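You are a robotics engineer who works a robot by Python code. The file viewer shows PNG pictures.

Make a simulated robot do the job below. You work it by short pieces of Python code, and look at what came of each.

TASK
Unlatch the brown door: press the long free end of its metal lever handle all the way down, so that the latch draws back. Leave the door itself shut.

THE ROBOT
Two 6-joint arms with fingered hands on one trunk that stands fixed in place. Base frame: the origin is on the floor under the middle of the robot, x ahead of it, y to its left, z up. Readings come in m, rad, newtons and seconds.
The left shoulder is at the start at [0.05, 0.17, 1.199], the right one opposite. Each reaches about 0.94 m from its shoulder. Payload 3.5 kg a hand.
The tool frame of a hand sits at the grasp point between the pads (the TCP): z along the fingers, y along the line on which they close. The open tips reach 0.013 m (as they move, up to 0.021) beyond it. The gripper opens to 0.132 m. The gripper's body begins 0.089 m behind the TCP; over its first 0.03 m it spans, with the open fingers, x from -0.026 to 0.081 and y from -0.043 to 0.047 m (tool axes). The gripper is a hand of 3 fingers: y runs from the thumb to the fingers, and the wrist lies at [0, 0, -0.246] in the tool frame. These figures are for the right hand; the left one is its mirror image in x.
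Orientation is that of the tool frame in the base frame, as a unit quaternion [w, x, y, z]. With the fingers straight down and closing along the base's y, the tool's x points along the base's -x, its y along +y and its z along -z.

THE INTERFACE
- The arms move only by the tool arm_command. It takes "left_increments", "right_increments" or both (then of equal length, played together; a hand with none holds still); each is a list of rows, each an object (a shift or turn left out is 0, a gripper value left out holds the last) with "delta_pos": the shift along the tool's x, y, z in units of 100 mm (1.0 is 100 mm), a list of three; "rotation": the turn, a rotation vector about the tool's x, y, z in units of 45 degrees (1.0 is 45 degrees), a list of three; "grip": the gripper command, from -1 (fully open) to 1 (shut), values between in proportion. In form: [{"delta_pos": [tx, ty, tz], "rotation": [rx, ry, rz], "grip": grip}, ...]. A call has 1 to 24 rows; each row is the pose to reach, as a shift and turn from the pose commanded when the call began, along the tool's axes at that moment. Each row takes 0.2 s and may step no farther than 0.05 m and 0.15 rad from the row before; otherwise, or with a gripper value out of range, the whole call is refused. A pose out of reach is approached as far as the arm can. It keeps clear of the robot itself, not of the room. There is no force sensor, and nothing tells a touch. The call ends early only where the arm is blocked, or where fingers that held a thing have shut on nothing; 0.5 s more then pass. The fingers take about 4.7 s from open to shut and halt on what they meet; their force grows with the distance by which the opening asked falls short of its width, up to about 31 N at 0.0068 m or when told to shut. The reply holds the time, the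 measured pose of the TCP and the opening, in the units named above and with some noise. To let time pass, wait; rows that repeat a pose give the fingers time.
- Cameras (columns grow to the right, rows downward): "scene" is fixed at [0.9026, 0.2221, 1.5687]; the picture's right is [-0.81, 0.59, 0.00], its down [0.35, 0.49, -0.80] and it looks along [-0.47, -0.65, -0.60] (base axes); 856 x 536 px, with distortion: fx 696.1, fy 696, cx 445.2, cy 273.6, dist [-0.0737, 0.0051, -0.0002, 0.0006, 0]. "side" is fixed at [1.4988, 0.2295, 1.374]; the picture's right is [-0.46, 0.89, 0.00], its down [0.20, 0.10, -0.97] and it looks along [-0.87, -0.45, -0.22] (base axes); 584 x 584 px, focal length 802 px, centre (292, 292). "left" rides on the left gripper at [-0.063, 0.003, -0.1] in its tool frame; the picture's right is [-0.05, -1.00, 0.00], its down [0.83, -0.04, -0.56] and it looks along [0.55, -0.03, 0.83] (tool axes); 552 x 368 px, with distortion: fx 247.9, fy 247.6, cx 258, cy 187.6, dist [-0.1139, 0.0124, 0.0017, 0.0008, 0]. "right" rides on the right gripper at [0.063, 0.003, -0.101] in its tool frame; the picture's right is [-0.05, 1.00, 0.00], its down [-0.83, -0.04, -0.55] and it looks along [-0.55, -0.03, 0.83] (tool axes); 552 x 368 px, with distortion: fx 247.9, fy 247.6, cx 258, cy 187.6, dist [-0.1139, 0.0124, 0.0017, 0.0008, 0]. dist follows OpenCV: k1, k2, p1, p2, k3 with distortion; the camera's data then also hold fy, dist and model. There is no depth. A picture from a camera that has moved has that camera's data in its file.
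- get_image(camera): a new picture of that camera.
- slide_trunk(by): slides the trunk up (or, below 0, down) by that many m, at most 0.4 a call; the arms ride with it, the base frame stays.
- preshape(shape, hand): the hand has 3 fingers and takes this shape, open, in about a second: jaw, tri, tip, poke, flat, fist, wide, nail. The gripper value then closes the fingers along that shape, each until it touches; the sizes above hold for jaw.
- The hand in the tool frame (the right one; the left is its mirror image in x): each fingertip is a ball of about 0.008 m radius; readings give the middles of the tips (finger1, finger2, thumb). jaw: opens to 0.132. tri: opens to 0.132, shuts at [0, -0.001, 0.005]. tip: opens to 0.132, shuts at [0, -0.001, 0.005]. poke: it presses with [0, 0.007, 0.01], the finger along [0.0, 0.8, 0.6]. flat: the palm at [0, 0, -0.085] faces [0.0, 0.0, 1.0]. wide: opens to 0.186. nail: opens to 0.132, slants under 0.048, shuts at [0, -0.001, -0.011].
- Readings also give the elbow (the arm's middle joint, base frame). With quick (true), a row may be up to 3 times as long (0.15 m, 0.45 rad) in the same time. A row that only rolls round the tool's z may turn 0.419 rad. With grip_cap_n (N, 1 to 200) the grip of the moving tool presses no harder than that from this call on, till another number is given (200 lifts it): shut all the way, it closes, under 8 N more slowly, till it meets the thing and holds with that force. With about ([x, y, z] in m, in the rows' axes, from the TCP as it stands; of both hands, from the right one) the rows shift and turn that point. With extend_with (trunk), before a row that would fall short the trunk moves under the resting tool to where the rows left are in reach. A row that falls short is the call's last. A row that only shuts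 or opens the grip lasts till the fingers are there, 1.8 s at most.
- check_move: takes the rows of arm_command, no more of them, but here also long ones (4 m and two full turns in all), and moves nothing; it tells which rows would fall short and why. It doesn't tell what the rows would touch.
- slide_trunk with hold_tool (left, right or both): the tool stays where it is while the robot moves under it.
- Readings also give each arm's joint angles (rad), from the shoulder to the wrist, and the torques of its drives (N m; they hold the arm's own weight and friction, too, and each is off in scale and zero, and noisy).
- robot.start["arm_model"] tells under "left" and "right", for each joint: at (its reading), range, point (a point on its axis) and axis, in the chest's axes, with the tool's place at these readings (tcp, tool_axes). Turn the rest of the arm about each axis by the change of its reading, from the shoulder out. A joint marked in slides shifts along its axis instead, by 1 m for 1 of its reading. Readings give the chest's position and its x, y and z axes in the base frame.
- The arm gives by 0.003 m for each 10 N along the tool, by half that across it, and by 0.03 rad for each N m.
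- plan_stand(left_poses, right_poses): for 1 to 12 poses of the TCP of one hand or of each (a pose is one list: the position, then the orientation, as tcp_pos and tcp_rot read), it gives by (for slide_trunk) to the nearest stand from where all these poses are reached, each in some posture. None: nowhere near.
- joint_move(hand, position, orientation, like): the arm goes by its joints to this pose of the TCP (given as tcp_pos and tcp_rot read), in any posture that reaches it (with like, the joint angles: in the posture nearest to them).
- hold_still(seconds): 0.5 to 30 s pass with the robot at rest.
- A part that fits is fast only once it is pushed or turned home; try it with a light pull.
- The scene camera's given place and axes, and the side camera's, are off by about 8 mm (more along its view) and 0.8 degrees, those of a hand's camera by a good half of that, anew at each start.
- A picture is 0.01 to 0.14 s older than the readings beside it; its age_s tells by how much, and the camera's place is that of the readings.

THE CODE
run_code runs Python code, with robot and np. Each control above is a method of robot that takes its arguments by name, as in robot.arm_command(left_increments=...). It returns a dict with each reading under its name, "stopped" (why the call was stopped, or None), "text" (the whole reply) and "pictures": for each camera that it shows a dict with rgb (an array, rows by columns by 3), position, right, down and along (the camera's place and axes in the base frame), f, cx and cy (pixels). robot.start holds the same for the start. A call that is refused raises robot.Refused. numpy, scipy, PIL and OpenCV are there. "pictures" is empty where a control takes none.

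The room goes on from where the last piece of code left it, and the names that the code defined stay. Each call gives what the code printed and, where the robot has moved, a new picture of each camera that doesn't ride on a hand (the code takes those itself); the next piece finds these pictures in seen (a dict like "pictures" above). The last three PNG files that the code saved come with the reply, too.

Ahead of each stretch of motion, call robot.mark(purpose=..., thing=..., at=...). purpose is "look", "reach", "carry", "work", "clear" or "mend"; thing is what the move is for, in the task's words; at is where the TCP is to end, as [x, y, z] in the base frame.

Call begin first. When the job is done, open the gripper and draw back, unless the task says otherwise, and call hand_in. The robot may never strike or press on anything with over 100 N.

Request:
begin()

```text
The code runs in /workdir/runs/start0.
time_s: 0.0
left_tcp_pos: [0.5587, -0.023, 1.2121]
left_tcp_rot: [0.004, 0.0, 1.0, 0.0]
left_finger_gap: 0.1319
left_shape: jaw
left_fingertips: [[-0.0118, 0.0746, 0.0048], [0.0119, 0.074, 0.0055], [0.0, -0.0751, 0.0036]]
left_joint angles: [-0.363, 2.018, 0.0, 0.182, 0.0, -2.011, 1.934]
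left_joint torques: [-0.22, 11.31, 0.02, 10.62, 0.04, -0.03, 0.04]
left_elbow: [0.4706, 0.0106, 1.417]
right_tcp_pos: [0.6822, -0.1705, 1.0796]
right_tcp_rot: [0.0, 0.0, 1.0, 0.0]
right_finger_gap: 0.1319
right_shape: jaw
right_fingertips: [[0.0124, 0.0736, 0.0043], [-0.0123, 0.0742, 0.005], [-0.0007, -0.0747, 0.0041]]
right_joint angles: [0.0, 1.77, 0.0, 0.225, 0.0, -1.77, -1.571]
right_joint torques: [-0.58, 10.62, -1.17, 4.92, -0.15, -0.08, -0.03]
right_elbow: [0.5857, -0.1711, 1.3056]
trunk travel left (down, up): [-0.684, 0.026]
chest position: [0.0005, -0.0001, 1.1977]
chest axes: [[1.0, 0.0, -0.0003], [0.0, 1.0, 0.0002], [0.0003, -0.0002, 1.0]]
at 0 s; pictures: scene, side
```

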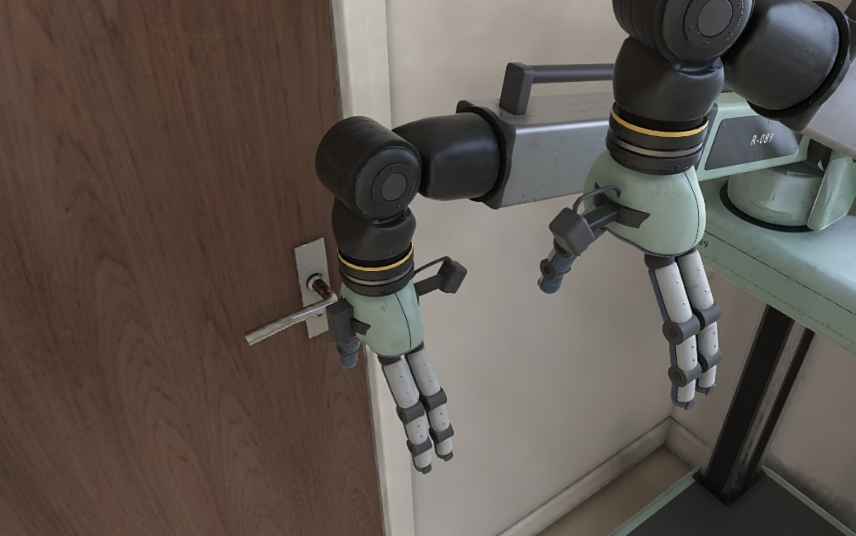

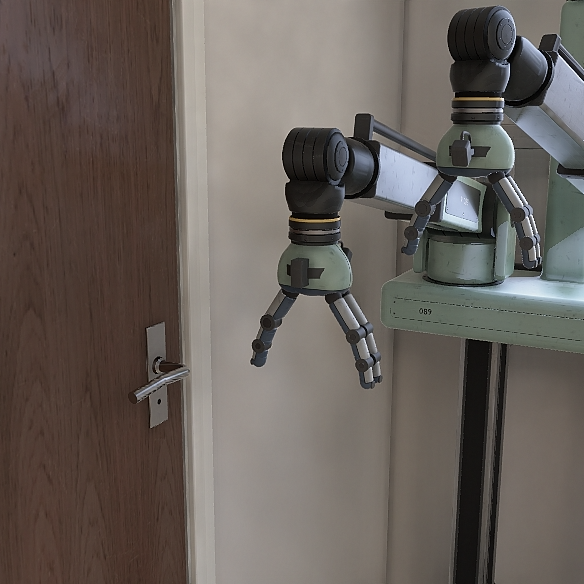

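```python
import cv2, numpy as np
from PIL import Image
print(robot.start.keys())
for k,v in robot.start.items():
    if k not in('pictures','text'): print(k,v)
P={}
for c in ['scene','side','left','right']:
    r=robot.get_image(camera=c)
    P[c]=r['pictures'][c]
    print(c,{k:v for k,v in P[c].items() if k!='rgb'})
def crop(p,x0,y0,x1,y1,s,name):
    im=Image.fromarray(p['rgb']).crop((x0,y0,x1,y1)).resize(((x1-x0)*s,(y1-y0)*s),Image.BICUBIC); im.save(name)
crop(P['scene'],230,220,370,360,7,'a.png')
crop(P['side'],110,310,230,440,7,'b.png')
Image.fromarray(np.vstack([P['left']['rgb'],P['right']['rgb']])).save('c.png')
```

```text
dict_keys(['stopped', 'text', 'time_s', 'left_tcp_pos', 'left_tcp_rot', 'left_finger_gap', 'left_shape', 'left_fingertips', 'left_joint angles', 'left_joint torques', 'left_elbow', 'right_tcp_pos', 'right_tcp_rot', 'right_finger_gap', 'right_shape', 'right_fingertips', 'right_joint angles', 'right_joint torques', 'right_elbow', 'trunk travel left (down, up)', 'chest position', 'chest axes', 'pictures', 'arm_model'])
stopped None
time_s 0.0
left_tcp_pos [0.5587, -0.023, 1.2121]
left_tcp_rot [0.004, 0.0, 1.0, 0.0]
left_finger_gap 0.1319
left_shape jaw
left_fingertips [[-0.0118, 0.0746, 0.0048], [0.0119, 0.074, 0.0055], [0.0, -0.0751, 0.0036]]
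left_joint angles [-0.363, 2.018, 0.0, 0.182, 0.0, -2.011, 1.934]
left_joint torques [-0.22, 11.31, 0.02, 10.62, 0.04, -0.03, 0.04]
left_elbow [0.4706, 0.0106, 1.417]
right_tcp_pos [0.6822, -0.1705, 1.0796]
right_tcp_rot [0.0, 0.0, 1.0, 0.0]
right_finger_gap 0.1319
right_shape jaw
right_fingertips [[0.0124, 0.0736, 0.0043], [-0.0123, 0.0742, 0.005], [-0.0007, -0.0747, 0.0041]]
right_joint angles [0.0, 1.77, 0.0, 0.225, 0.0, -1.77, -1.571]
right_joint torques [-0.58, 10.62, -1.17, 4.92, -0.15, -0.08, -0.03]
right_elbow [0.5857, -0.1711, 1.3056]
trunk travel left (down, up) [-0.684, 0.026]
chest position [0.0005, -0.0001, 1.1977]
chest axes [[1.0, 0.0, -0.0003], [0.0, 1.0, 0.0002], [0.0003, -0.0002, 1.0]]
arm_model {'left': {'at': [-0.36338, 2.01795, 0.00017, 0.18082, 0.0, -2.0101, 1.93417], 'range': [[-1.8675, 1.8675], [0.66323, 2.40855], [0.0, 0.0], [0.0, 0.27925], [-2.86234, 2.86234], [-2.00713, 2.00713], [-3.00197, 3.00197]], 'point': [[0.0497, 0.1702, -0.1293], [0.0497, 0.1703, 0.0007], [0.3025, 0.0741, 0.1305], [0.4717, 0.0098, 0.2174], [0.4717, 0.0098, 0.2174], [0.556, -0.0223, 0.2606], [0.5565, -0.0225, 0.1956]], 'axis': [[-0.0003, 0.0002, 1.0], [-0.3555, -0.9347, 0.0001], [0.0, 0.0, 0.0], [0.8427, -0.3205, 0.4326], [-0.8427, 0.3205, -0.4326], [-0.3555, -0.9347, 0.0001], [-0.0076, 0.003, 1.0]], 'slides': [False, False, False, True, False, False, False], 'tcp': [0.5578, -0.023, 0.0143], 'tool_axes': [[-1.0, 0.0, -0.0076], [0.0, 1.0, -0.003], [0.0076, -0.003, -1.0]]}, 'right': {'at': [0.0, 1.76976, 0.0, 0.2248, 0.0, -1.76994, -1.5708], 'range': [[-1.8675, 1.8675], [0.66323, 2.40855], [0.0, 0.0], [0.0, 0.27925], [-2.86234, 2.86234], [-2.00713, 2.00713], [-3.00197, 3.00197]], 'point': [[0.0497, -0.1698, -0.1292], [0.0497, -0.1697, 0.0008], [0.3437, -0.1697, 0.0602], [0.5836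, -0.1697, 0.1086], [0.5836, -0.1697, 0.1086], [0.6817, -0.1697, 0.1284], [0.6817, -0.1697, 0.0634]], 'axis': [[0.0003, -0.0002, -1.0], [0.0, -1.0, 0.0002], [0.0, 0.0, 0.0], [0.9802, 0.0, 0.198], [0.9802, 0.0, 0.198], [0.0, -1.0, 0.0003], [0.0002, -0.0003, -1.0]], 'slides': [False, False, False, True, False, False, False], 'tcp': [0.6817, -0.1698, -0.1179], 'tool_axes': [[-1.0, 0.0001, -0.0002], [0.0001, 1.0, -0.0003], [0.0002, -0.0003, -1.0]]}}
scene {'position': array([0.9026, 0.2221, 1.5687]), 'right': array([-0.8087,  0.5883,  0.    ]), 'down': array([ 0.3535,  0.4859, -0.7993]), 'along': array([-0.4702, -0.6464, -0.6009]), 'f': 696.1, 'cx': 445.2, 'cy': 273.6, 'fy': 696.0, 'dist': array([-0.0737,  0.0051, -0.0002,  0.0006,  0.    ]), 'model': 'radial', 'age_s': 0.039}
side {'position': array([1.4988, 0.2295, 1.374 ]), 'right': array([-0.4566,  0.8897,  0.    ]), 'down': array([ 0.1986,  0.1019, -0.9748]), 'along': array([-0.8672, -0.4451, -0.2232]), 'f': 802.3, 'cx': 292.0, 'cy': 292.0, 'age_s': 0.053}
left {'position': array([ 0.6203, -0.0188,  1.3127]), 'right': array([ 0.052 , -0.9986,  0.0015]), 'down': array([-0.8352, -0.0427,  0.5483]), 'along': array([-0.5475, -0.0297, -0.8362]), 'f': 247.9, 'cx': 258.0, 'cy': 187.6, 'fy': 247.6, 'dist': array([-0.1139,  0.0124,  0.0017,  0.0008,  0.    ]), 'model': 'radial', 'age_s': 0.046}
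right {'position': array([ 0.6196, -0.1665,  1.1808]), 'right': array([0.0505, 0.9987, 0.0015]), 'down': array([ 0.8304, -0.0429,  0.5556]), 'along': array([ 0.5549, -0.0268, -0.8315]), 'f': 247.9, 'cx': 258.0, 'cy': 187.6, 'fy': 247.6, 'dist': array([-0.1139,  0.0124,  0.0017,  0.0008,  0.    ]), 'model': 'radial', 'age_s': 0.048}
at 0 s; pictures: a.png, b.png, c.png
```

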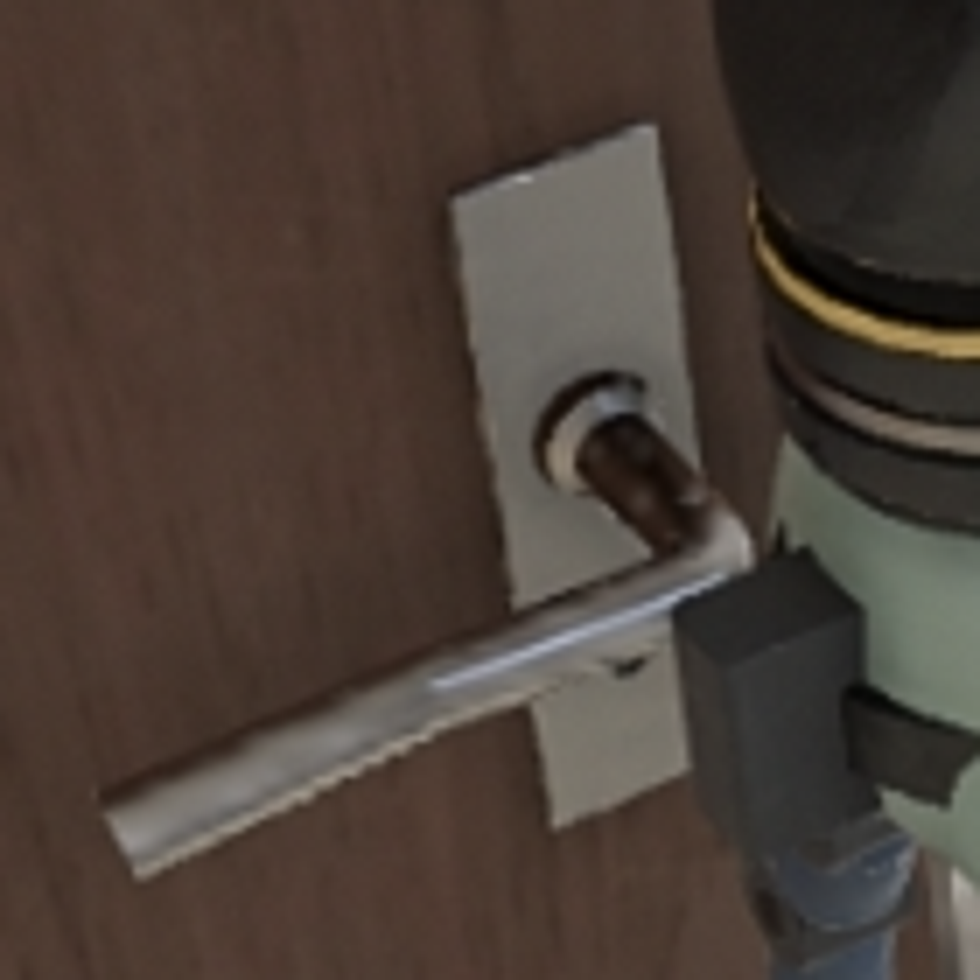

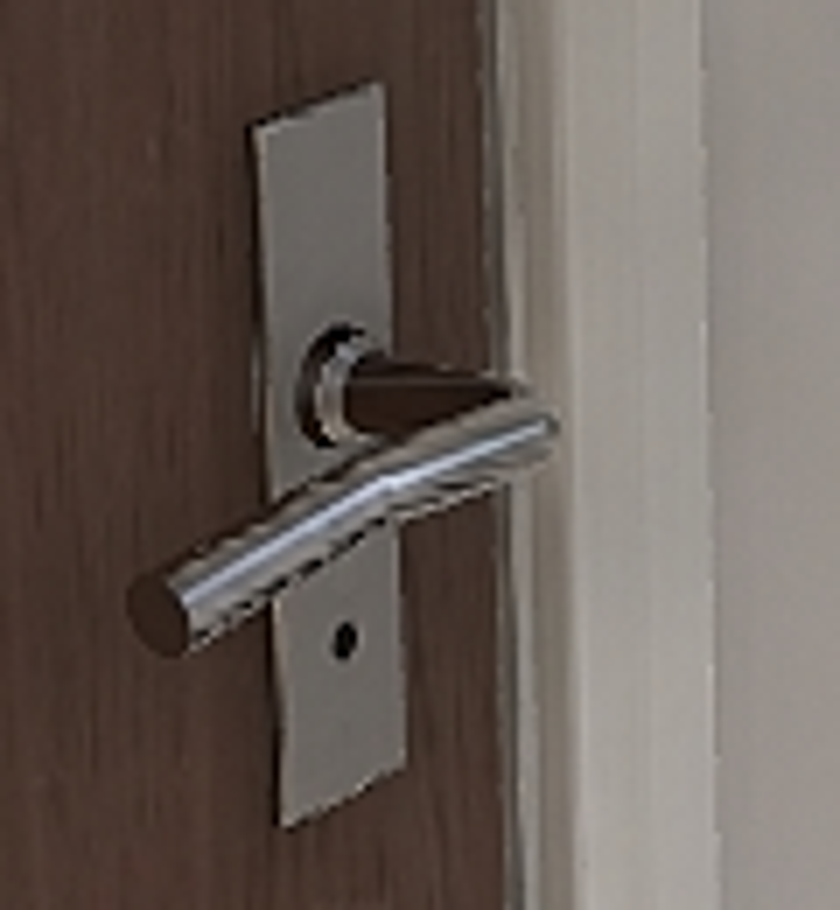

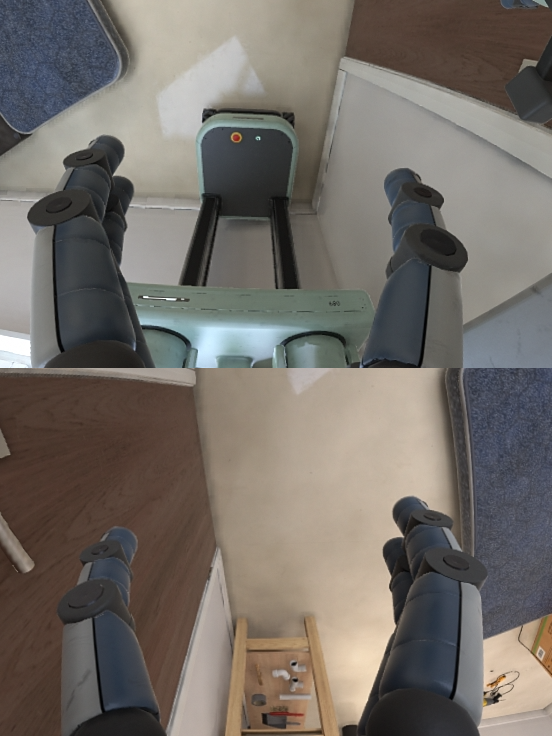

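```python
def K(p): return np.array([[p['f'],0,p['cx']],[0,p.get('fy',p['f']),p['cy']],[0,0,1]])
def ray(p,uv):
    d=p.get('dist',np.zeros(5))
    n=cv2.undistortPointsIter(np.array([[uv]],float),K(p),np.array(d,float),None,None,(3,100,1e-9))[0,0]
    v=n[0]*p['right']+n[1]*p['down']+p['along']
    return np.array(p['position']),v/np.linalg.norm(v)
def proj(p,X):
    X=np.atleast_2d(X)-p['position']
    c=X@np.array([p['right'],p['down'],p['along']]).T
    uv,_=cv2.projectPoints(c,np.zeros(3),np.zeros(3),K(p),np.array(p.get('dist',np.zeros(5)),float))
    return uv[:,0]
def tri(*obs):
    A=np.zeros((3,3));b=np.zeros(3);R=[]
    for p,uv in obs:
        o,v=ray(p,uv);M=np.eye(3)-np.outer(v,v);A+=M;b+=M@o;R.append((o,M))
    X=np.linalg.solve(A,b)
    return X,[round(float(np.linalg.norm(M@(X-o))),4) for o,M in R]
a=lambda x,y:(230+x/7-.5,220+y/7-.5)
b=lambda x,y:(110+x/7-.5,310+y/7-.5)
pts={'TL':(a(453,200),b(254,128)),'TR':(a(655,124),b(381,84)),'BL':(a(555,829),b(283,829)),'key':(a(628,664),b(345,640)),'tip':(a(120,840),b(158,614)),'elbow':(a(715,545),b(522,425)),'rose':(a(600,440),b(345,388)),'mid':(a(410,703),b(380,483))}
W={}
for k,(u,v) in pts.items():
    X,e=tri((P['scene'],u),(P['side'],v));W[k]=X;print(k,X.round(4),e,proj(P['right'],X).round(1))
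crop(P['right'],0,0,240,368,3,'a.png')
# check with robot fingertips
from scipy.spatial.transform import Rotation as Rot
def Rq(q): return Rot.from_quat([q[1],q[2],q[3],q[0]])
s=robot.start
for c in ['scene','side']:
    im=P[c]['rgb'].copy()
    im=cv2.resize(im,None,fx=2,fy=2,interpolation=cv2.INTER_CUBIC)
    for h in ['left','right']:
        T=Rq(s[h+'_tcp_rot']).apply(s[h+'_fingertips'])+s[h+'_tcp_pos']
        for uv in proj(P[c],T):
            cv2.circle(im,tuple(int(round(x)) for x in (uv+.5)*2-.5),3,(255,0,0),-1)
    Image.fromarray(im).save(c+'.png')
```

```text
TL [ 0.6429 -0.4408  1.0835] [0.006, 0.006] [[-293.   144.2]]
TR [ 0.6036 -0.4394  1.0838] [0.0067, 0.0067] [[-1020.9   -66.7]]
BL [ 0.6419 -0.4422  0.9353] [0.006, 0.006] [[ 4.  90.2]]
key [ 0.6238 -0.4384  0.9705] [0.0059, 0.0059] [[-29.8  80.8]]
tip [ 0.7374 -0.393   1.0207] [0.005, 0.005] [[ 22.5 207.9]]
elbow [ 0.621  -0.3964  1.0235] [0.0078, 0.0078] [[-56.4  84.2]]
rose [ 0.6239 -0.4359  1.0251] [0.0062, 0.0062] [[-95.2  95.5]]
mid [ 0.6876 -0.3806  1.0331] [0.0061, 0.0061] [[ -7.3 167.5]]
at 0 s; pictures: a.png, scene.png, side.png
```

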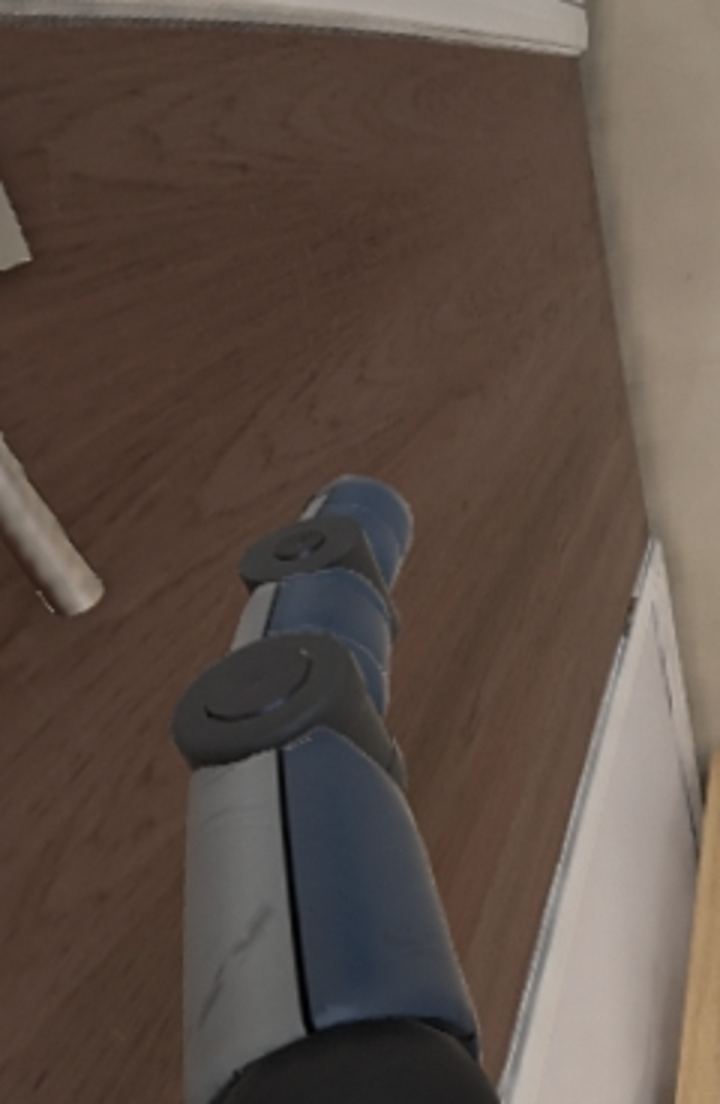

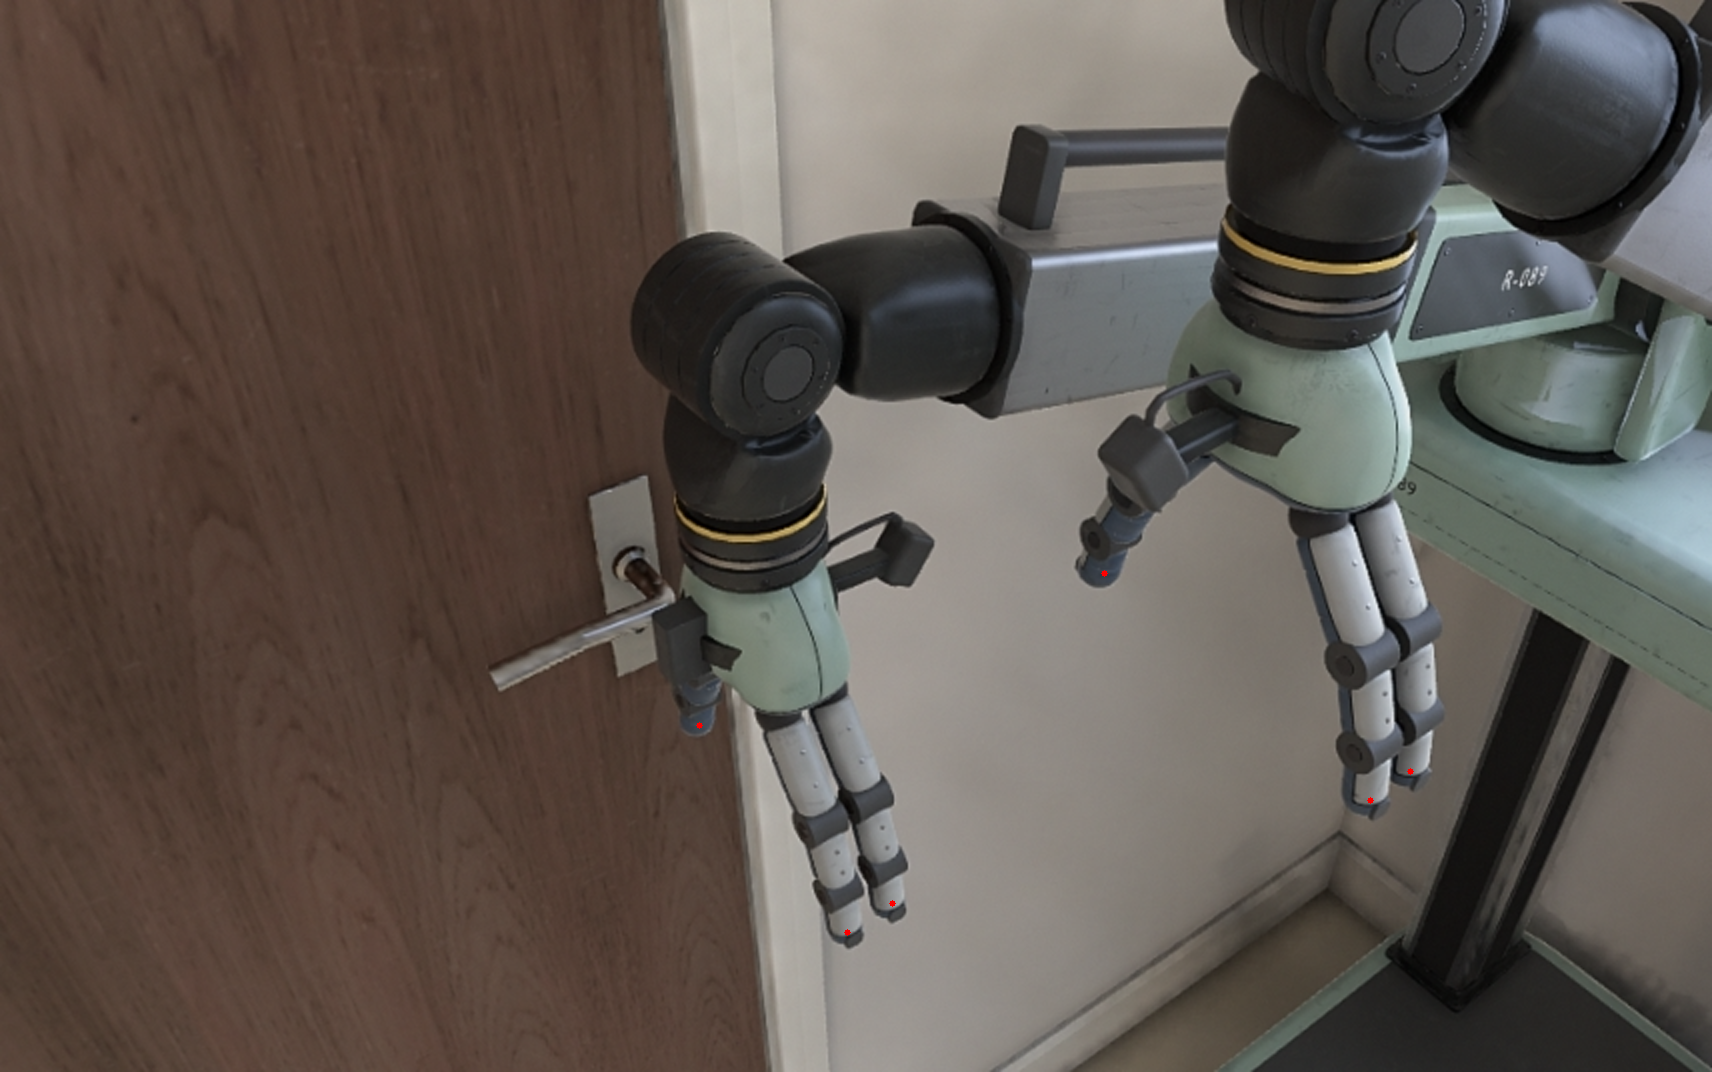

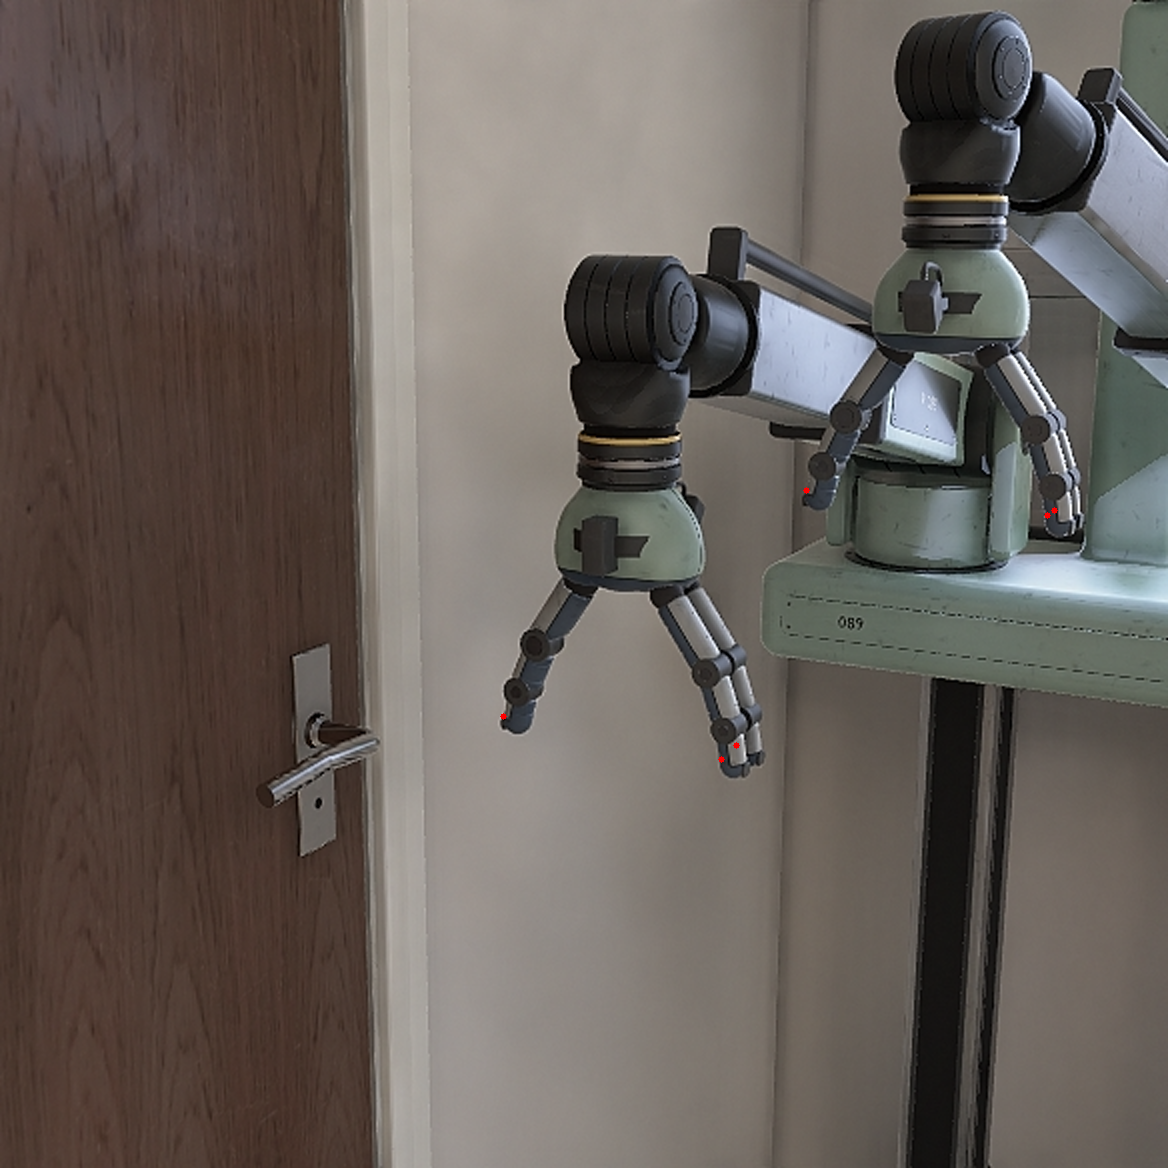

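```python
def avg(c,n=5):
    ps=[robot.get_image(camera=c)['pictures'][c] for _ in range(n)]
    p=dict(ps[-1]);p['rgb']=np.mean([q['rgb'] for q in ps],0).round().astype(np.uint8);return p
for c in ['scene','side','right']: P[c]=avg(c,4)
def tiles(p,centers,name,h=20,s=10):
    out=[]
    for (x,y) in centers:
        im=np.array(Image.fromarray(p['rgb']).crop((x-h,y-h,x+h,y+h)).resize((2*h*s,2*h*s),Image.BICUBIC))
        im=(255*(im/255.)**0.7).astype(np.uint8)
        out.append(im)
    return np.hstack(out)
cs=[(350,360),(435,462),(552,283),(695,395)]
cd=[(258,358),(371,378),(410,246),(531,260)]
Image.fromarray(np.vstack([tiles(P['scene'],cs,''),tiles(P['side'],cd,'')])).save('a.png')
for h in ['right','left']:
    T=Rq(s[h+'_tcp_rot']).apply(s[h+'_fingertips'])+s[h+'_tcp_pos']
    print(h,T.round(4),proj(P['scene'],T).round(1),proj(P['side'],T).round(1))
```

```text
right [[ 0.6698 -0.0969  1.0753]
 [ 0.6945 -0.0963  1.0746]
 [ 0.6829 -0.2452  1.0755]] [[445.9 451.3]
 [423.3 465.6]
 [349.  362.1]] [[368.  372.4]
 [360.3 379.3]
 [251.5 357.6]]
left [[ 0.5705  0.0516  1.2074]
 [ 0.5468  0.051   1.2065]
 [ 0.5587 -0.0981  1.2085]] [[684.8 399.7]
 [704.9 385.4]
 [551.8 286.4]] [[523.3 257.1]
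 [526.8 254.6]
 [402.8 244.8]]
at 0 s; pictures: a.png
```

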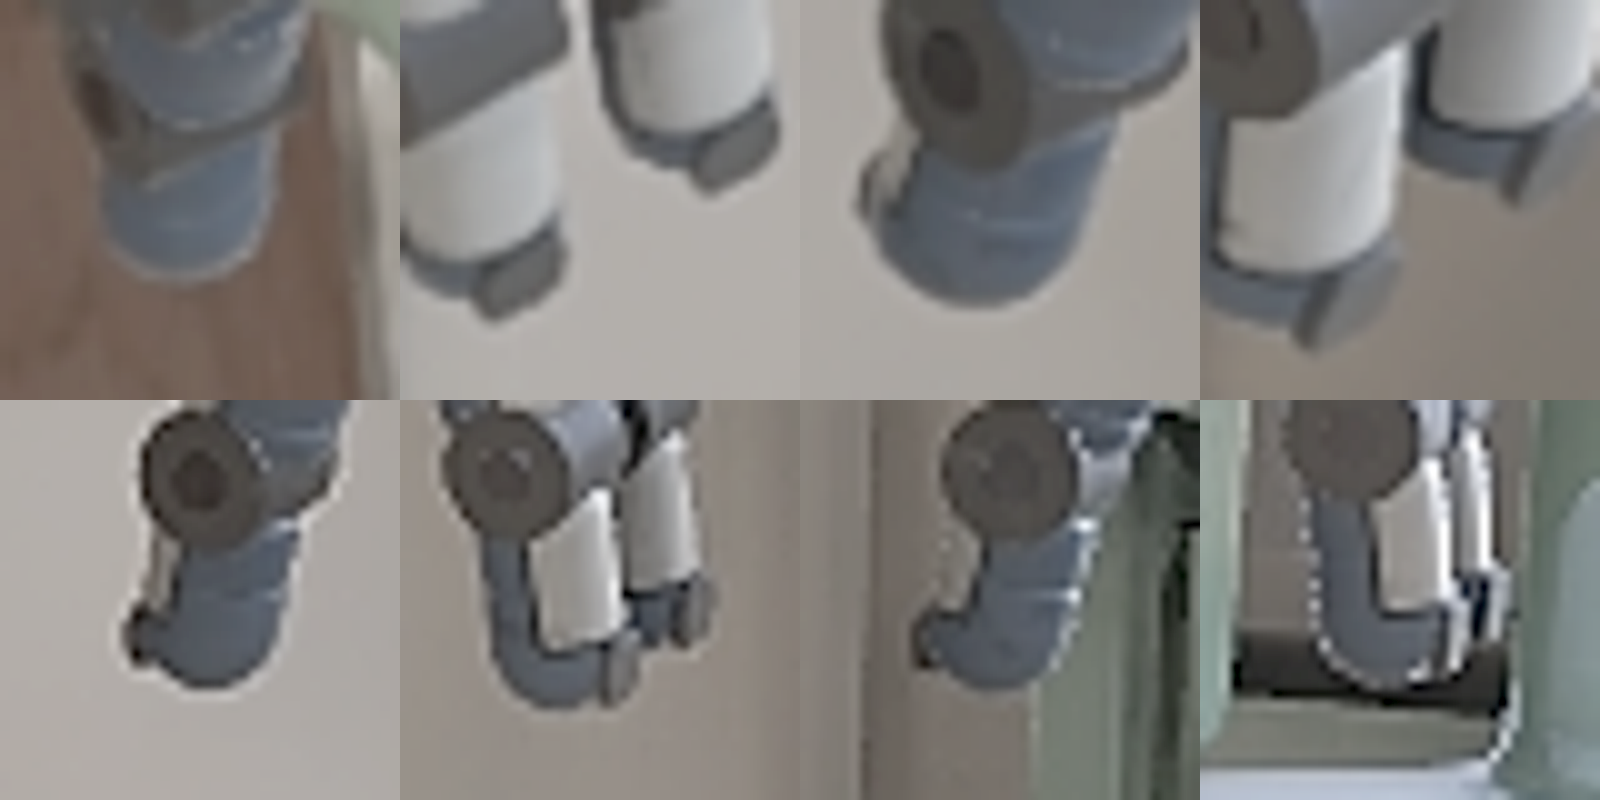

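```python
from scipy.optimize import least_squares
nomR=np.array([[0.012,0.074,0.005],[-0.012,0.074,0.005],[0,-0.075,0.004]]);nomL=nomR*[-1,1,1]
TR=Rq(s['right_tcp_rot']).apply(nomR)+s['right_tcp_pos'];TL=Rq(s['left_tcp_rot']).apply(nomL)+s['left_tcp_pos']
known=[('scene',TR[2],(348,359.3)),('scene',TR[1],(422,462.7)),('scene',TR[0],(443,450)),('scene',TL[2],(549.5,283)),('scene',TL[0],(683,396)),
('side',TR[2],(258.8,360)),('side',TR[1],(366.3,381.7)),('side',TL[2],(409.2,248.1)),('side',TL[0],(529,261.5))]
names=['TL','TR','BL','key','tip']
obs=[(k,'scene',pts[k][0]) for k in names]+[(k,'side',pts[k][1]) for k in names]+[('BL','right',(31/3-.5,260/3-.5)),('tip','right',(78/3-.5,596/3-.5))]
def adj(p,x):
    q=dict(p);R=Rot.from_rotvec(x[3:6]);q['position']=p['position']+x[:3]
    for k in ['right','down','along']:q[k]=R.apply(p[k])
    return q
cams=['scene','side','right']
def res(x):
    C={c:adj(P[c],x[6*i:6*i+6]) for i,c in enumerate(cams)}
    r=[]
    for c,X,uv in known:r+=list((proj(C[c],X)[0]-uv)/0.8)
    for k,c,uv in obs:
        i=names.index(k);r+=list((proj(C[c],x[18+3*i:21+3*i])[0]-uv)/0.6)
    for i,f in enumerate([1,1,.55]):
        r+=list(x[6*i:6*i+3]/(0.006*f))+list(x[6*i+3:6*i+6]/(0.009*f))
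    return r
x0=np.concatenate([np.zeros(18)]+[W[k] for k in names])
sol=least_squares(res,x0);print(sol.cost,sol.x[:18].reshape(3,6).round(4))
CX={c:sol.x[6*i:6*i+6] for i,c in enumerate(cams)}
C={c:adj(P[c],CX[c]) for c in cams}
for k,(u,v) in pts.items():
    X,e=tri((C['scene'],u),(C['side'],v));W[k]=X;print(k,X.round(4),e)
print(sol.x[18:].reshape(-1,3).round(4))
# door foot line from right camera
for uv in [(580/3,62/3),(610/3,300/3),(650/3,535/3)]:
    o,v=ray(C['right'],uv);print((o+v*(0.005-o[2])/v[2]).round(3))
crop(P['scene'],235,260,345,355,10,'a.png')
crop(P['side'],120,345,200,415,12,'b.png')
```

```text
7.059255496553218 [[-0.0035 -0.0006 -0.0018  0.0017 -0.006  -0.0025]
 [ 0.0046 -0.0008  0.0017  0.0026  0.0039  0.0067]
 [ 0.0006 -0.0031  0.0054 -0.0054  0.0001  0.0002]]
TL [ 0.6395 -0.4505  1.0788] [0.0002, 0.0002]
TR [ 0.6    -0.4489  1.0792] [0.0003, 0.0003]
BL [ 0.64   -0.4497  0.9306] [0.0002, 0.0002]
key [ 0.6216 -0.4461  0.9659] [0.0001, 0.0001]
tip [ 0.7355 -0.4009  1.0162] [0.0004, 0.0004]
elbow [ 0.6184 -0.404   1.0193] [0.0017, 0.0017]
rose [ 0.6211 -0.4444  1.0205] [0.0001, 0.0001]
mid [ 0.6854 -0.3883  1.0289] [0.0004, 0.0004]
[[ 0.6395 -0.4504  1.0788]
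 [ 0.6    -0.4489  1.0793]
 [ 0.6405 -0.4489  0.9309]
 [ 0.6216 -0.446   0.9659]
 [ 0.735  -0.4014  1.0158]]
[ 0.562 -0.44   0.005]
[ 0.898 -0.447  0.005]
[ 1.335 -0.443  0.005]
at 0 s; pictures: a.png, b.png
```

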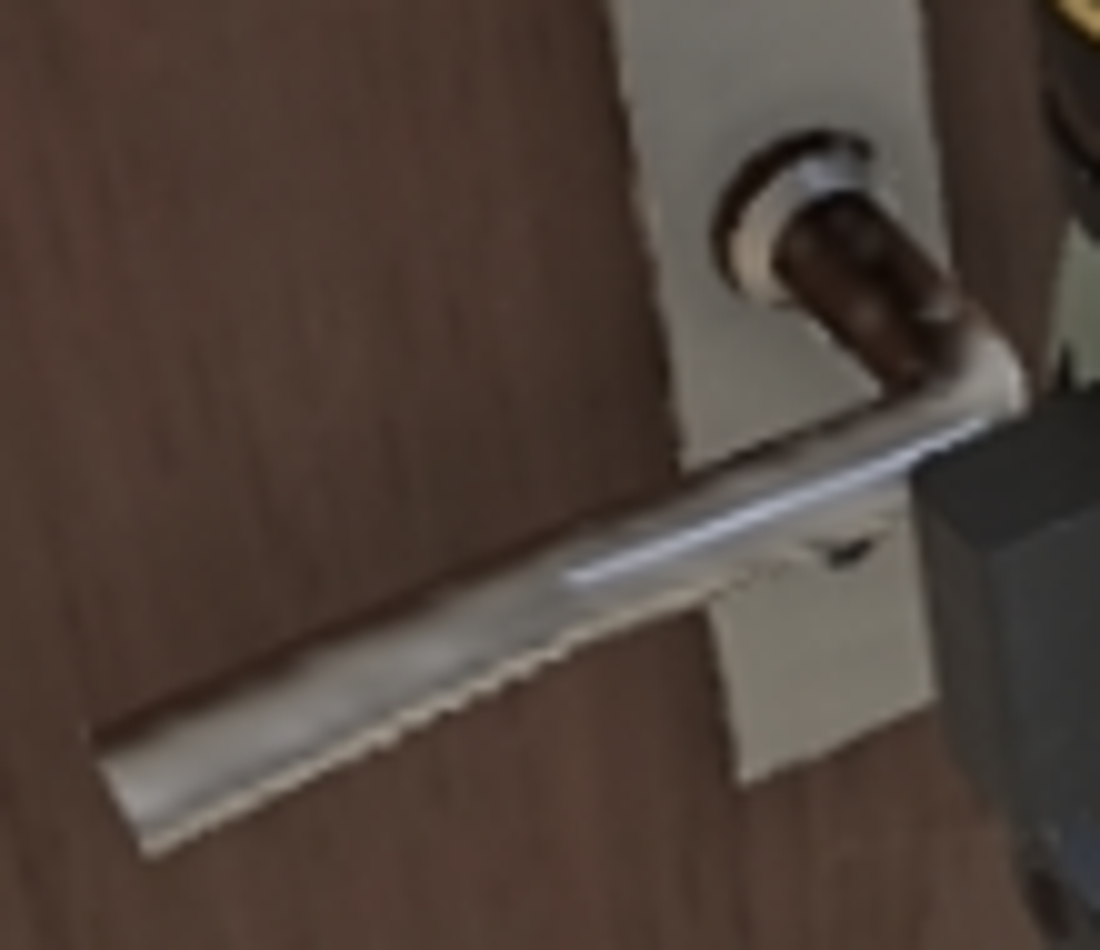

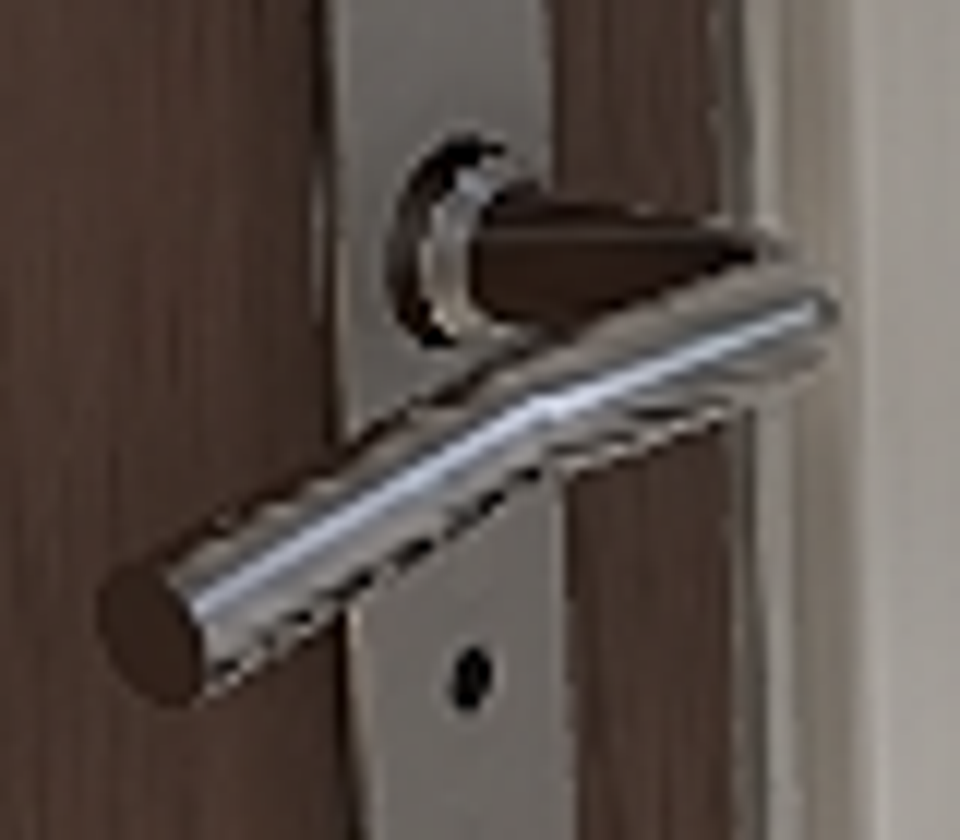

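```python
print(tri((C['scene'],(235+57.5-.5,260+58.5-.5)),(C['side'],(120+505/12-.5,345+410/12-.5))))
piv=np.array([0.620,-0.401,1.020])
Lw=np.array([0.714,-0.401,1.018])
dd=np.array([0,-np.sin(.175),np.cos(.175)]);nn=np.array([0,np.cos(.175),np.sin(.175)])
Lt=nomR[2]-0.013*dd+0.017*nn
R0=Rq(s['right_tcp_rot']);p0=np.array([0.682,-0.170,1.0798])
R1=Rot.from_euler('z',30,degrees=True)*Rot.from_euler('x',-75,degrees=True)*R0
pc=Lw-R1.apply(Lt); ph=pc+[0,0,0.015]
wt=np.array([0,0,-0.246])
w0=p0+R0.apply(wt);w1=ph+R1.apply(wt)
rv=(R0.inv()*R1).as_rotvec()
def rows(poses,pb,Rb):
    return [{'delta_pos':(Rb.inv().apply(p-pb)/0.1).tolist(),'rotation':((Rb.inv()*R).as_rotvec()/(np.pi/4)).tolist()} for p,R in poses]
N=16;poses=[]
for i in range(1,N+1):
    t=i/N;u=t*t*(3-2*t)
    R=R0*Rot.from_rotvec(rv*u);w=w0+(w1-w0)*u+np.array([0,-0.022,0])*np.sin(np.pi*u)*(1.5-u)
    p=w-R.apply(wt);poses.append((p,R))
    T=R.apply(nomR)+p
    sh=np.array([0.05,-0.17,1.199]);e=(w-sh)/np.linalg.norm(w-sh);q=TL[2]-sh
    print(i,'w',w.round(3),'thumb',T[2].round(3),'f1',T[0].round(3),'armaxis-leftthumb',np.linalg.norm(q-e*(q@e)).round(3))
rw=rows(poses,p0,R0)
print(robot.check_move(right_increments=rw)['text'])
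def arc(th,pc=pc,R1=R1):
    Q=Rot.from_euler('y',th,degrees=True);return piv+Q.apply(pc-piv),Q*R1
print(robot.check_move(right_increments=rows(poses+[arc(t) for t in (0,10,20,30,40,50,60)],p0,R0))['text'])
for t in (0,30,45,60):
    p,R=arc(t);print(t,p.round(3),(R.apply(nomR)+p).round(3).tolist(),(p+R.apply(wt)).round(3),(p+R.apply([.081,0,-.1])).round(3))
```

```text
(array([ 0.67802441, -0.39621499,  1.02413594]), [0.001, 0.001])
1 w [ 0.681 -0.171  1.323] thumb [ 0.682 -0.25   1.074] f1 [ 0.67  -0.101  1.071] armaxis-leftthumb 0.115
2 w [ 0.678 -0.175  1.314] thumb [ 0.683 -0.264  1.068] f1 [ 0.669 -0.115  1.059] armaxis-leftthumb 0.112
3 w [ 0.674 -0.18   1.3  ] thumb [ 0.685 -0.284  1.06 ] f1 [ 0.667 -0.137  1.041] armaxis-leftthumb 0.108
4 w [ 0.668 -0.187  1.281] thumb [ 0.688 -0.309  1.052] f1 [ 0.666 -0.164  1.02 ] armaxis-leftthumb 0.103
5 w [ 0.661 -0.193  1.26 ] thumb [ 0.691 -0.336  1.044] f1 [ 0.666 -0.196  0.998] armaxis-leftthumb 0.1
6 w [ 0.653 -0.197  1.236] thumb [ 0.695 -0.362  1.037] f1 [ 0.666 -0.228  0.976] armaxis-leftthumb 0.097
7 w [ 0.645 -0.2    1.21 ] thumb [ 0.7   -0.384  1.033] f1 [ 0.668 -0.26   0.956] armaxis-leftthumb 0.098
8 w [ 0.636 -0.201  1.183] thumb [ 0.704 -0.402  1.031] f1 [ 0.67  -0.289  0.939] armaxis-leftthumb 0.101
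9 w [ 0.628 -0.2    1.157] thumb [ 0.709 -0.414  1.032] f1 [ 0.674 -0.315  0.926] armaxis-leftthumb 0.108
10 w [ 0.62  -0.197  1.131] thumb [ 0.713 -0.421  1.034] f1 [ 0.677 -0.336  0.917] armaxis-leftthumb 0.118
11 w [ 0.612 -0.194  1.107] thumb [ 0.716 -0.423  1.037] f1 [ 0.681 -0.353  0.91 ] armaxis-leftthumb 0.13
12 w [ 0.605 -0.192  1.086] thumb [ 0.719 -0.422  1.041] f1 [ 0.685 -0.366  0.907] armaxis-leftthumb 0.143
13 w [ 0.599 -0.19   1.067] thumb [ 0.72  -0.42   1.044] f1 [ 0.688 -0.375  0.905] armaxis-leftthumb 0.155
14 w [ 0.595 -0.188  1.053] thumb [ 0.721 -0.417  1.047] f1 [ 0.69  -0.382  0.905] armaxis-leftthumb 0.166
15 w [ 0.592 -0.188  1.044] thumb [ 0.721 -0.414  1.048] f1 [ 0.692 -0.386  0.905] armaxis-leftthumb 0.172
16 w [ 0.591 -0.188  1.041] thumb [ 0.721 -0.413  1.049] f1 [ 0.692 -0.387  0.905] armaxis-leftthumb 0.175
every row is in reach
right fingertips at the last pose, as now bent (base frame): [[0.692, -0.387, 0.905], [0.713, -0.375, 0.905], [0.721, -0.413, 1.049]]
every row is in reach
right fingertips at the last pose, as now bent (base frame): [[0.543, -0.387, 0.893], [0.553, -0.375, 0.875], [0.683, -0.413, 0.94]]
0 [ 0.71  -0.393  0.962] [[0.692, -0.387, 0.89], [0.713, -0.375, 0.89], [0.721, -0.413, 1.034]] [ 0.591 -0.188  1.026] [ 0.591 -0.35   0.988]
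30 [ 0.669 -0.393  0.925] [[0.617, -0.387, 0.871], [0.635, -0.375, 0.861], [0.715, -0.413, 0.981]] [ 0.598 -0.188  1.04 ] [ 0.579 -0.35   1.007]
45 [ 0.643 -0.393  0.916] [[0.579, -0.387, 0.877], [0.593, -0.375, 0.862], [0.701, -0.413, 0.958]] [ 0.604 -0.188  1.045] [ 0.577 -0.35   1.018]
60 [ 0.615 -0.393  0.914] [[0.543, -0.387, 0.892], [0.553, -0.375, 0.874], [0.683, -0.413, 0.939]] [ 0.611 -0.188  1.048] [ 0.578 -0.35   1.029]
at 0 s; pictures: scene, side
```

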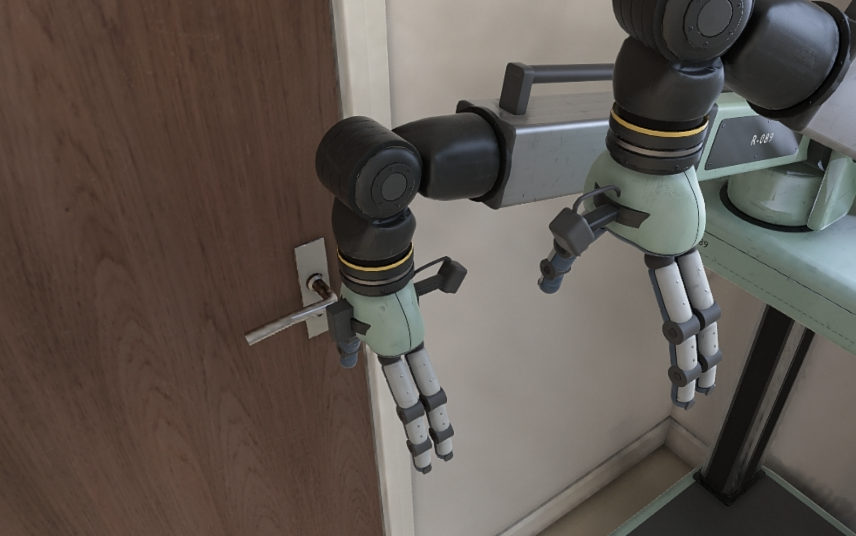

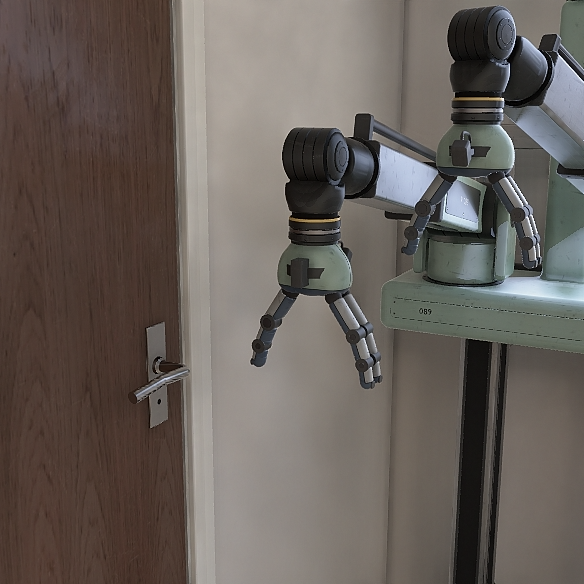

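```python
Lw=np.array([0.714,-0.400,1.019])
pc=Lw-R1.apply(Lt); ph=pc+[0,0,0.015]; w1=ph+R1.apply(wt)
z0=(p0+R0.apply(nomR[2]))[2];z1=(ph+R1.apply(nomR[2]))[2]
poses=[];cl=[]
for i in range(1,N+1):
    t=i/N;u=t*t*(3-2*t)
    R=R0*Rot.from_rotvec(rv*u);w=w0+(w1-w0)*u+np.array([0,-0.018,0])*np.sin(np.pi*u)*(1.5-u)
    p=w-R.apply(wt);p[2]+=z0+(z1-z0)*u**3-(p+R.apply(nomR[2]))[2];w=p+R.apply(wt)
    poses.append((p,R));T=R.apply(nomR)+p
    e=(w-sh)/np.linalg.norm(w-sh);cl.append(np.linalg.norm(q-e*(q@e)))
    print(i,T[2].round(3),round(cl[-1],3))
rw=rows(poses,p0,R0)
ck=robot.check_move(right_increments=rw)['text'];print(ck)
def show(r):
    print('stopped',r['stopped'])
    for k in ['time_s','right_tcp_pos','right_tcp_rot','right_fingertips','right_joint angles','right_joint torques','chest position']:print(' ',k,r[k])
if 'every row is in reach' in ck and min(cl)>0.088:
    robot.mark(purpose='reach',thing='free end of the metal lever handle',at=ph.tolist())
    r=robot.arm_command(right_increments=rw);show(r);rh=r
    cur=poses[-1]
    H=robot.get_image(camera='right')['pictures']['right'];crop(H,0,0,552,368,2,'c.png')
    crop(robot.get_image(camera='side')['pictures']['side'],100,300,260,460,6,'b.png')
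    crop(robot.get_image(camera='scene')['pictures']['scene'],210,220,390,400,5,'a.png')
```

```text
1 [ 0.682 -0.25   1.076] 0.116
2 [ 0.683 -0.263  1.076] 0.116
3 [ 0.685 -0.282  1.076] 0.115
4 [ 0.688 -0.306  1.076] 0.114
5 [ 0.691 -0.332  1.075] 0.11
6 [ 0.695 -0.357  1.075] 0.106
7 [ 0.7   -0.379  1.074] 0.1
8 [ 0.704 -0.397  1.073] 0.096
9 [ 0.709 -0.41   1.07 ] 0.095
10 [ 0.713 -0.417  1.067] 0.101
11 [ 0.716 -0.42   1.064] 0.114
12 [ 0.719 -0.42   1.06 ] 0.13
13 [ 0.72  -0.418  1.056] 0.146
14 [ 0.721 -0.416  1.053] 0.16
15 [ 0.721 -0.413  1.051] 0.17
16 [ 0.721 -0.412  1.05 ] 0.173
every row is in reach
right fingertips at the last pose, as now bent (base frame): [[0.692, -0.386, 0.906], [0.713, -0.374, 0.906], [0.721, -0.412, 1.05]]
stopped None
  time_s 4.5
  right_tcp_pos [0.7096, -0.3928, 0.9793]
  right_tcp_rot [0.157, -0.207, 0.767, -0.586]
  right_fingertips [[0.0124, 0.0736, 0.0043], [-0.0123, 0.0742, 0.005], [-0.0007, -0.0747, 0.0041]]
  right_joint angles [0.031, 1.293, 0.0, 0.141, -1.433, -0.974, -1.414]
  right_joint torques [-0.81, 9.54, -1.22, -7.43, -0.99, -0.14, 0.01]
  chest position [0.0004, -0.0001, 1.1977]
at 4 s; pictures: scene, side, c.png, b.png, a.png
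```

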